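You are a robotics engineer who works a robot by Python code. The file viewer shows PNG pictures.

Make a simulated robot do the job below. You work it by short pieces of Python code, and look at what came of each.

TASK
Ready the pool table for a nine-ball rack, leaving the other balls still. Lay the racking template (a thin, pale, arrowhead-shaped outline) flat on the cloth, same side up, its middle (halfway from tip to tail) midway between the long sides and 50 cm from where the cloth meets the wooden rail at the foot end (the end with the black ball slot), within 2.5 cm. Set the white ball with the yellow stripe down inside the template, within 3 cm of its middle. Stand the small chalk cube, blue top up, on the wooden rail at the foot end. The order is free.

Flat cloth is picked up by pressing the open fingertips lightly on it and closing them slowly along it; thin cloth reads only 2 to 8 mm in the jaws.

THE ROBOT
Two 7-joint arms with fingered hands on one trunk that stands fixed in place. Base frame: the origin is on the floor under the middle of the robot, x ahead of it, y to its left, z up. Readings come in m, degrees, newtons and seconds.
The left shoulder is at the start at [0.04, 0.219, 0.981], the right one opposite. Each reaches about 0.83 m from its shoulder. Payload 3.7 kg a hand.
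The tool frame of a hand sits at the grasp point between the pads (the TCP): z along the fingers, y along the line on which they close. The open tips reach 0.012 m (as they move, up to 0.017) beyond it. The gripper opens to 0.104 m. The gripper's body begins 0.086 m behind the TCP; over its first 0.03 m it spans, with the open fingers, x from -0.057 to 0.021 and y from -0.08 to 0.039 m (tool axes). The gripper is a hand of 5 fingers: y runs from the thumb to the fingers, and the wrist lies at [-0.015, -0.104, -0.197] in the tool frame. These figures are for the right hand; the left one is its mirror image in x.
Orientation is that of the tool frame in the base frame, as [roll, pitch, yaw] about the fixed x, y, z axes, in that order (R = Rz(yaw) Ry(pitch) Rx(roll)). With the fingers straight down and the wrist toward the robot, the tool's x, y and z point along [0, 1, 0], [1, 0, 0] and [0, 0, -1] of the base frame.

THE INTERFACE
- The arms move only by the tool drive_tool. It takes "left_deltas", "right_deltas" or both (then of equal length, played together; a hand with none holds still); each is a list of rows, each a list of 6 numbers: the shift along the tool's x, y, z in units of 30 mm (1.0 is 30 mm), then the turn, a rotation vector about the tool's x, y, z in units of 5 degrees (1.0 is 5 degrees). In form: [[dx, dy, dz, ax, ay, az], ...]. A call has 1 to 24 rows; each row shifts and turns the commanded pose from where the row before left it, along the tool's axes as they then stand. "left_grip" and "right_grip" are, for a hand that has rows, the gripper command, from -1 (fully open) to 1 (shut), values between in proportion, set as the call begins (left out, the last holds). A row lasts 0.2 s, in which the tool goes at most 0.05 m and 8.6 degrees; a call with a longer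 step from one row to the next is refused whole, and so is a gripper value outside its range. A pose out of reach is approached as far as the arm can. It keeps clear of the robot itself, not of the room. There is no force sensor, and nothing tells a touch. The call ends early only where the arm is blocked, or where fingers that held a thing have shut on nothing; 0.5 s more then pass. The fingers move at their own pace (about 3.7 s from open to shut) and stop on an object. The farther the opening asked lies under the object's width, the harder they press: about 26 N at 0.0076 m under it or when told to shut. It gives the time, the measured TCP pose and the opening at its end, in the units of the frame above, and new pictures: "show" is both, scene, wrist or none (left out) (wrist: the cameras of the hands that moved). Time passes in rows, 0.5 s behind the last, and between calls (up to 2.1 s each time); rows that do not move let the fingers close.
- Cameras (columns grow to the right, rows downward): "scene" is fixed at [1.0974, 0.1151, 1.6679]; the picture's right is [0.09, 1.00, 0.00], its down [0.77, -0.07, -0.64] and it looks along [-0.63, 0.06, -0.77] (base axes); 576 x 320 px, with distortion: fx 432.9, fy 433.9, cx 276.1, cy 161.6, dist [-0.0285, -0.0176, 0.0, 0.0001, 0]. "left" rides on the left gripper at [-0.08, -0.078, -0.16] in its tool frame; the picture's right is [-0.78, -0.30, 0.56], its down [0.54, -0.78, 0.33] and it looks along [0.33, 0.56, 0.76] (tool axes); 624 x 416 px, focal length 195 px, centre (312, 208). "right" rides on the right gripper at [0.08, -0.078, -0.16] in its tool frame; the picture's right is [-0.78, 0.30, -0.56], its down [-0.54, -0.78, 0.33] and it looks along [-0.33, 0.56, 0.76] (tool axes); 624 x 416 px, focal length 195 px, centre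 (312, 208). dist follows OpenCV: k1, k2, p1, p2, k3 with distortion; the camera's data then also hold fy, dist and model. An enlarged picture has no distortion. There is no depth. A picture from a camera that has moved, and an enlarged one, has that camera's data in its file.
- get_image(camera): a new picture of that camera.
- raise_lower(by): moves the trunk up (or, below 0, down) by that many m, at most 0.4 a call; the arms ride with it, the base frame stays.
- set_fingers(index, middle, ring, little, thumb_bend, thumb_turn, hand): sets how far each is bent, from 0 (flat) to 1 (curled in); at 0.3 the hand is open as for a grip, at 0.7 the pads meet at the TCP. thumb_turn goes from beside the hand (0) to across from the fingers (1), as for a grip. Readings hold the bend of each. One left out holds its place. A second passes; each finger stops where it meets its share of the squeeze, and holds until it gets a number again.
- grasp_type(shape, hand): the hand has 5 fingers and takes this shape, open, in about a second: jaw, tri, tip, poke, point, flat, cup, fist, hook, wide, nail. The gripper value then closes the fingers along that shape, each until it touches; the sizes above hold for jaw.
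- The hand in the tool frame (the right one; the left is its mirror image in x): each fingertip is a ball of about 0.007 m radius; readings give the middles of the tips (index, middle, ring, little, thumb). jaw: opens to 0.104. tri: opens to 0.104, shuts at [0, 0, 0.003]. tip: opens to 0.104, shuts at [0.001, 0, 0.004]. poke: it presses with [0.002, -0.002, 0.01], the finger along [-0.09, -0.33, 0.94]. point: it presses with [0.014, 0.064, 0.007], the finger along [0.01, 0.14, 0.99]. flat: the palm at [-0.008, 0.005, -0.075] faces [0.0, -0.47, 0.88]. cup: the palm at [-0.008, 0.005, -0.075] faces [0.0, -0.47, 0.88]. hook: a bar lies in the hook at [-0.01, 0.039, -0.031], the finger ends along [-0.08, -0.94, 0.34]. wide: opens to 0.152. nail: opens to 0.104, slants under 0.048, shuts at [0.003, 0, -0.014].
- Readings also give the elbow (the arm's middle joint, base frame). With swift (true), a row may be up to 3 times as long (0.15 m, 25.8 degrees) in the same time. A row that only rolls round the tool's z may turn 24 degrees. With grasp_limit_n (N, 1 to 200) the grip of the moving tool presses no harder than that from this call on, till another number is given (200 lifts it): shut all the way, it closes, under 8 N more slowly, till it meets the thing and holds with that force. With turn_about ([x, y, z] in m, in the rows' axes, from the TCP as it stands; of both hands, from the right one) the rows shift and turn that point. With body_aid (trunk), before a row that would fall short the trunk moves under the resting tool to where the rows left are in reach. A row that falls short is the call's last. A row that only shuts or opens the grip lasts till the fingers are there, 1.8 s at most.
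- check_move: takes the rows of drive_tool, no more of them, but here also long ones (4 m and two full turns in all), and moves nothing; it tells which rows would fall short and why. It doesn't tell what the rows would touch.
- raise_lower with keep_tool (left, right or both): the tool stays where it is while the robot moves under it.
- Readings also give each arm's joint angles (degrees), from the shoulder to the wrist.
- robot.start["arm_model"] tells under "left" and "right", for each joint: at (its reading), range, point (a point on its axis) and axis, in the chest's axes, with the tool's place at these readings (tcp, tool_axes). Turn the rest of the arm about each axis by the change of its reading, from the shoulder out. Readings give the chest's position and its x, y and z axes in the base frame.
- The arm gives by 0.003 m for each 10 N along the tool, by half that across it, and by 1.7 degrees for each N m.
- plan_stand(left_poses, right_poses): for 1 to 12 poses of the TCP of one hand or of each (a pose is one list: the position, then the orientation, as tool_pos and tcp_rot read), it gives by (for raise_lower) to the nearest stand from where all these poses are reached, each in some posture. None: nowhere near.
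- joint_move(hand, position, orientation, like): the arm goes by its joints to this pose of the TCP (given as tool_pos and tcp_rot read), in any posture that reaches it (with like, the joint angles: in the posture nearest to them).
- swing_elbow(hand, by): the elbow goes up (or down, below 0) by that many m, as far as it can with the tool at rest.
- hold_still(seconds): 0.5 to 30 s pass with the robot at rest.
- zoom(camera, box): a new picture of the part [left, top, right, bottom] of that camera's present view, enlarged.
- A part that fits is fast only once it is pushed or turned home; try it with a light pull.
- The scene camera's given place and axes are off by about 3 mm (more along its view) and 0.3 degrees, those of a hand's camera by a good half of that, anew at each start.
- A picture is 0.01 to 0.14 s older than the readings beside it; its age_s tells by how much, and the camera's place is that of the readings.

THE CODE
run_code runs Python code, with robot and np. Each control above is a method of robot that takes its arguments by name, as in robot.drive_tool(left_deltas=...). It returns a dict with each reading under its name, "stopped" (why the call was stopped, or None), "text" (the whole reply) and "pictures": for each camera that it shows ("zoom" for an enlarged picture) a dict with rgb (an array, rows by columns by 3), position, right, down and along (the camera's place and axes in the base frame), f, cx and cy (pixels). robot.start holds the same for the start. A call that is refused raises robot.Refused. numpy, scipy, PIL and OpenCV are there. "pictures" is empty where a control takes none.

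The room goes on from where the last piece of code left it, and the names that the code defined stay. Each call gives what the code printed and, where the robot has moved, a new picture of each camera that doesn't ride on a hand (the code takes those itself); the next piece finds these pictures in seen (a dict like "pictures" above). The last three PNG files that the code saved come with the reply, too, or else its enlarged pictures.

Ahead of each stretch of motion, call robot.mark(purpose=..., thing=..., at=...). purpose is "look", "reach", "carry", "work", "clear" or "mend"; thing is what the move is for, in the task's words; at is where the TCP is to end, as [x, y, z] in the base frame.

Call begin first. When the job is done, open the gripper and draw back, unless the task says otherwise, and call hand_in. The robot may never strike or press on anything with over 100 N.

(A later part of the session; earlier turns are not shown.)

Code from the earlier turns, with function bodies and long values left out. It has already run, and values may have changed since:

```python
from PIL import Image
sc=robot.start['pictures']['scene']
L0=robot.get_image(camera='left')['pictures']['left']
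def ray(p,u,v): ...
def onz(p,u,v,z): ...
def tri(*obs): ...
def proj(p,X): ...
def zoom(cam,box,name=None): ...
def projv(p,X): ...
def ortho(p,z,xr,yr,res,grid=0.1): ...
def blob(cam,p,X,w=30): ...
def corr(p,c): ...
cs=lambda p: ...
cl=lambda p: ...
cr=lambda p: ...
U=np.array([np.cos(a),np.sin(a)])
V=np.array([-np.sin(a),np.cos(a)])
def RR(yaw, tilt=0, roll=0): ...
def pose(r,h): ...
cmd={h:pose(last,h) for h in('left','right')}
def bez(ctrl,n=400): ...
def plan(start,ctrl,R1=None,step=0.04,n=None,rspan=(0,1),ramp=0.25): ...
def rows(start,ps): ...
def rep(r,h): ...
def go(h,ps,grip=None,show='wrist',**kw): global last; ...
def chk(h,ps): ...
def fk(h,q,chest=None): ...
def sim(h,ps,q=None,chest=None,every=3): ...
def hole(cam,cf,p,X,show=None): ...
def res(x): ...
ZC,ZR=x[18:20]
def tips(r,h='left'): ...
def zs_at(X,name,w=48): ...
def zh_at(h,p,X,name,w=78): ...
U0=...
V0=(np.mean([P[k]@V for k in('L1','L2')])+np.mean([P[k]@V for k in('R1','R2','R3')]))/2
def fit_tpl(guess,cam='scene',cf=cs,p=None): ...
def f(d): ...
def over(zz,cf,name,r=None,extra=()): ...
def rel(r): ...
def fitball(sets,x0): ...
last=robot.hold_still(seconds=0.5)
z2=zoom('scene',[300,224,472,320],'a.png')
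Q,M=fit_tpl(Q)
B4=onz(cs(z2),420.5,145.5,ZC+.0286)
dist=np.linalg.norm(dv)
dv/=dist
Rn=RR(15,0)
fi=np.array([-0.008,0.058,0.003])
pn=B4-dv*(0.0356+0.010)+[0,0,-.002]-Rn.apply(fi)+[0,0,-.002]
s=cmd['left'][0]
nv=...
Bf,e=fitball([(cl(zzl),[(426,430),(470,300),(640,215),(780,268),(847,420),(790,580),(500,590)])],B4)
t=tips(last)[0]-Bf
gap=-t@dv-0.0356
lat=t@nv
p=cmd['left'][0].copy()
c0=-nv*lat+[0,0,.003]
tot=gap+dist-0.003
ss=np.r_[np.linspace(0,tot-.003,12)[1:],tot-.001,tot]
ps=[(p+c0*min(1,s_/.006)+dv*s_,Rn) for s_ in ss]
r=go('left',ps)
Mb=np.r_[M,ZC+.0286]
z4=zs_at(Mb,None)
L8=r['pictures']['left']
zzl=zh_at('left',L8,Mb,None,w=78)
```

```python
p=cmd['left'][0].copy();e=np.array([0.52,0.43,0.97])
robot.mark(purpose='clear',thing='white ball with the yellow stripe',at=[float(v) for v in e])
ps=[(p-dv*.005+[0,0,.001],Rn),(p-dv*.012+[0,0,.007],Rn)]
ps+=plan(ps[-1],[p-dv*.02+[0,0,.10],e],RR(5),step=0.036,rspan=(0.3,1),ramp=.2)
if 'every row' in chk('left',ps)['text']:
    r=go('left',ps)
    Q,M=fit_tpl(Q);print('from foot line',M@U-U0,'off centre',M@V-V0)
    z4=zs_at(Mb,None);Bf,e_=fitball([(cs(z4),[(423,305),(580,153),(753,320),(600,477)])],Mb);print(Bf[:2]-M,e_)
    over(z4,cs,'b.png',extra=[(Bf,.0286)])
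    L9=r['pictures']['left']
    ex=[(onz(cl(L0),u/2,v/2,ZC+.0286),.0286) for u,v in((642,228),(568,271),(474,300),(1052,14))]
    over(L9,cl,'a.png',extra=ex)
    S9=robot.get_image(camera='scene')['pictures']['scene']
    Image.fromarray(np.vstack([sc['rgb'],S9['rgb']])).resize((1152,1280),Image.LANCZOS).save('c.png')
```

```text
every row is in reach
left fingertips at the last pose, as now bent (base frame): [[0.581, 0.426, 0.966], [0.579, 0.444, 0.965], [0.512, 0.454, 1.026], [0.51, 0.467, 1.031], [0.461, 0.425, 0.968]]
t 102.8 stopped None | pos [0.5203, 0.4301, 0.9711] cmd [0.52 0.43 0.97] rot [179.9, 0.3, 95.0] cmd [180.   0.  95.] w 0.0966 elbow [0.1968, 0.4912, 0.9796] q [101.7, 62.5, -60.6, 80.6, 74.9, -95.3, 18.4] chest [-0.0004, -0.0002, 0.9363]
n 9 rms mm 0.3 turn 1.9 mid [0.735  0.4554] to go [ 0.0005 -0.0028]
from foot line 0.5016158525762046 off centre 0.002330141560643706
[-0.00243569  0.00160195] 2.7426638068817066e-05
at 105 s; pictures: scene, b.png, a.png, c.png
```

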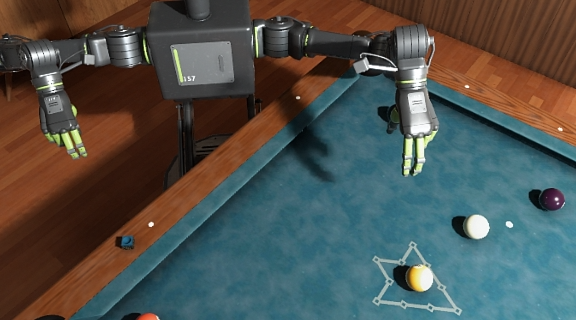

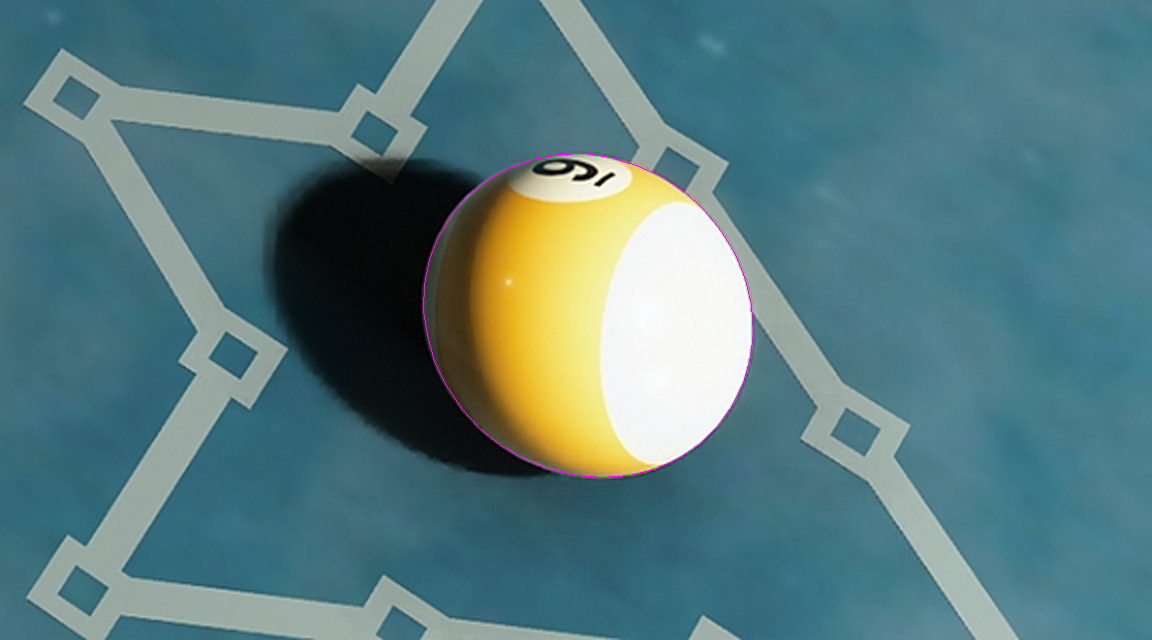

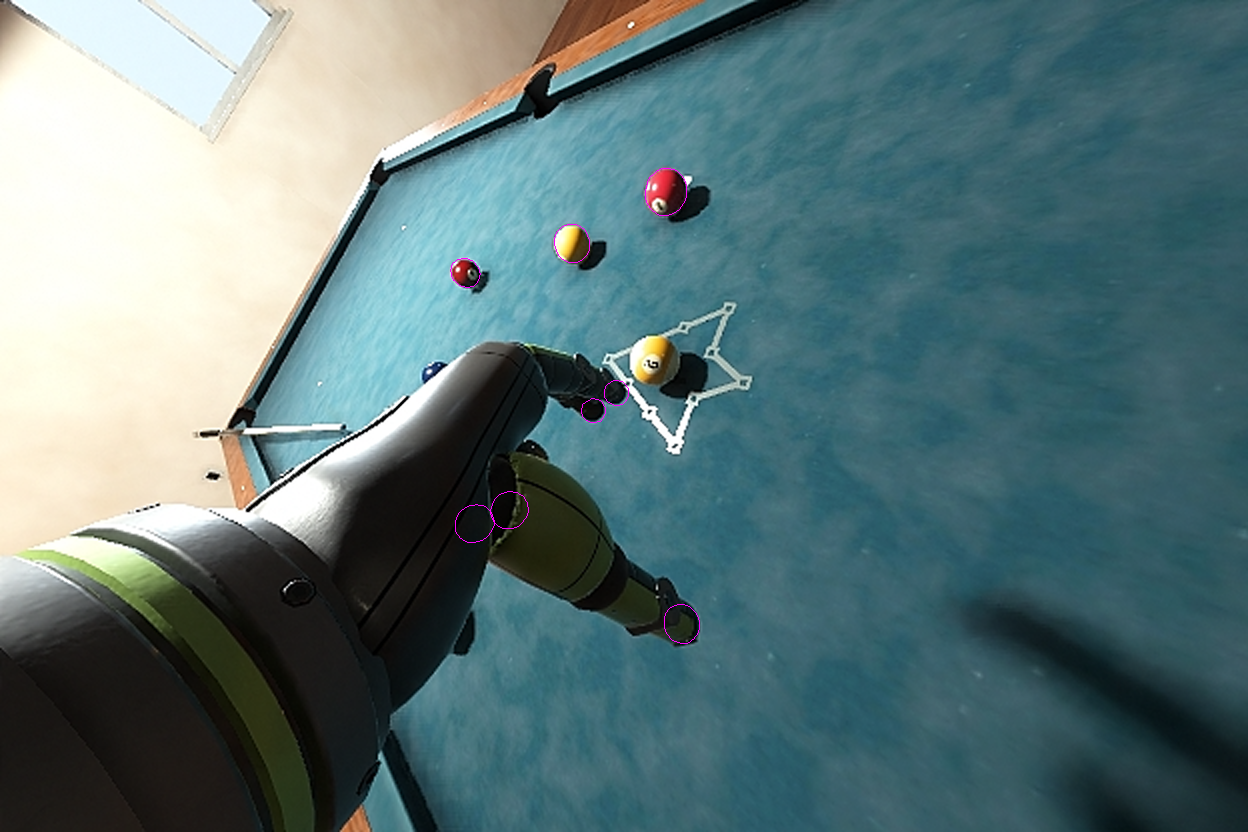

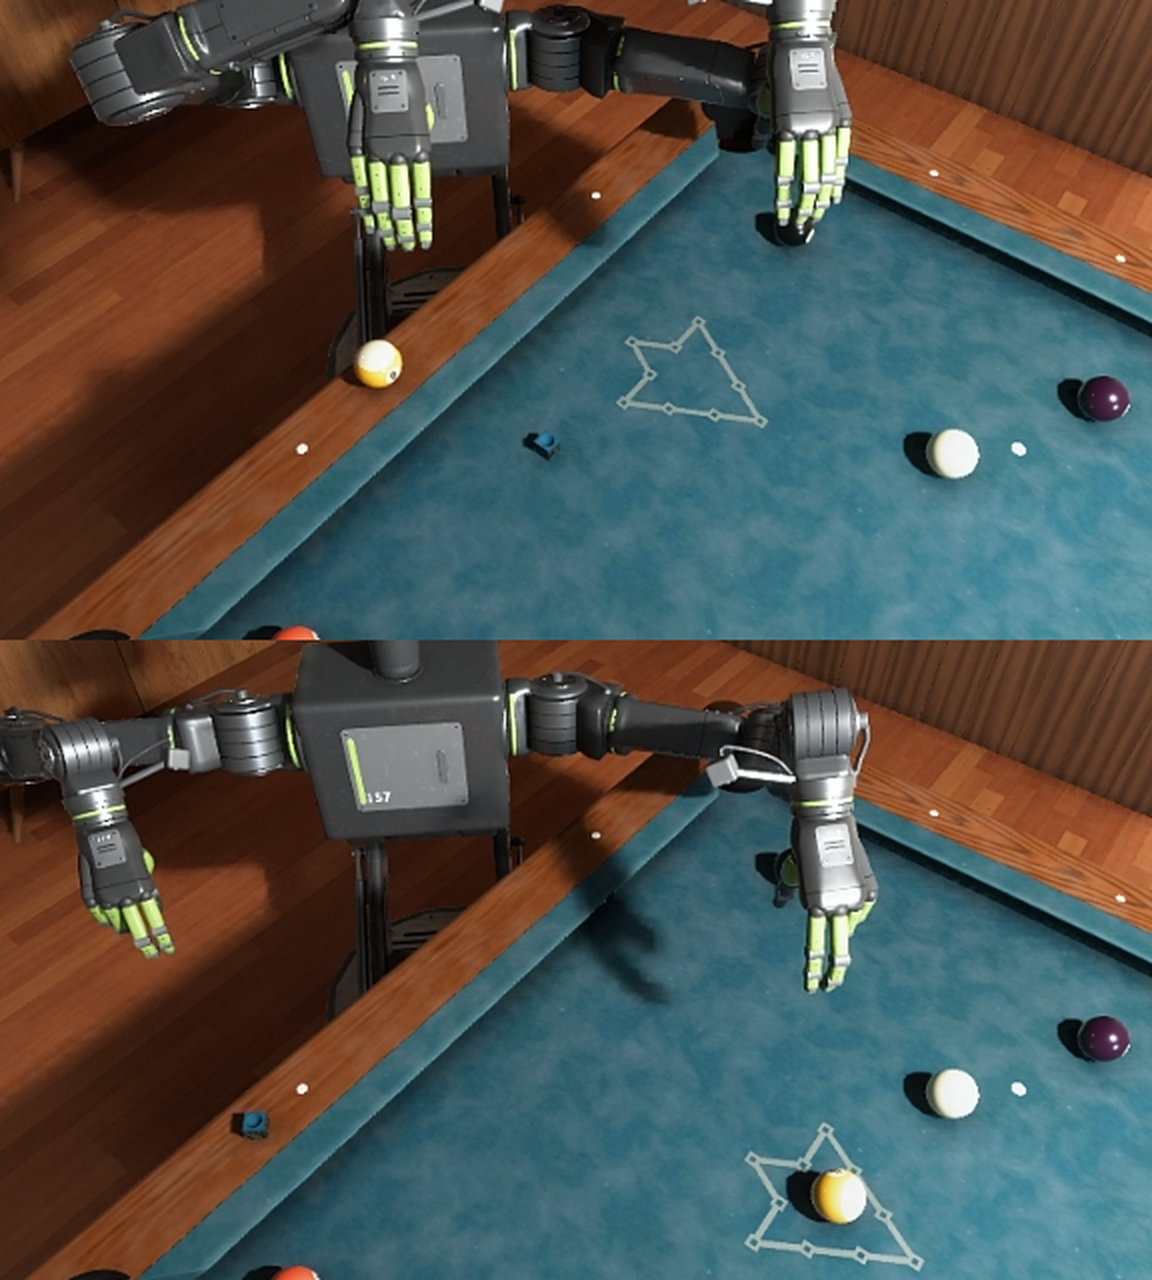

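Request:
hand_in()

```text
Handed in.
```

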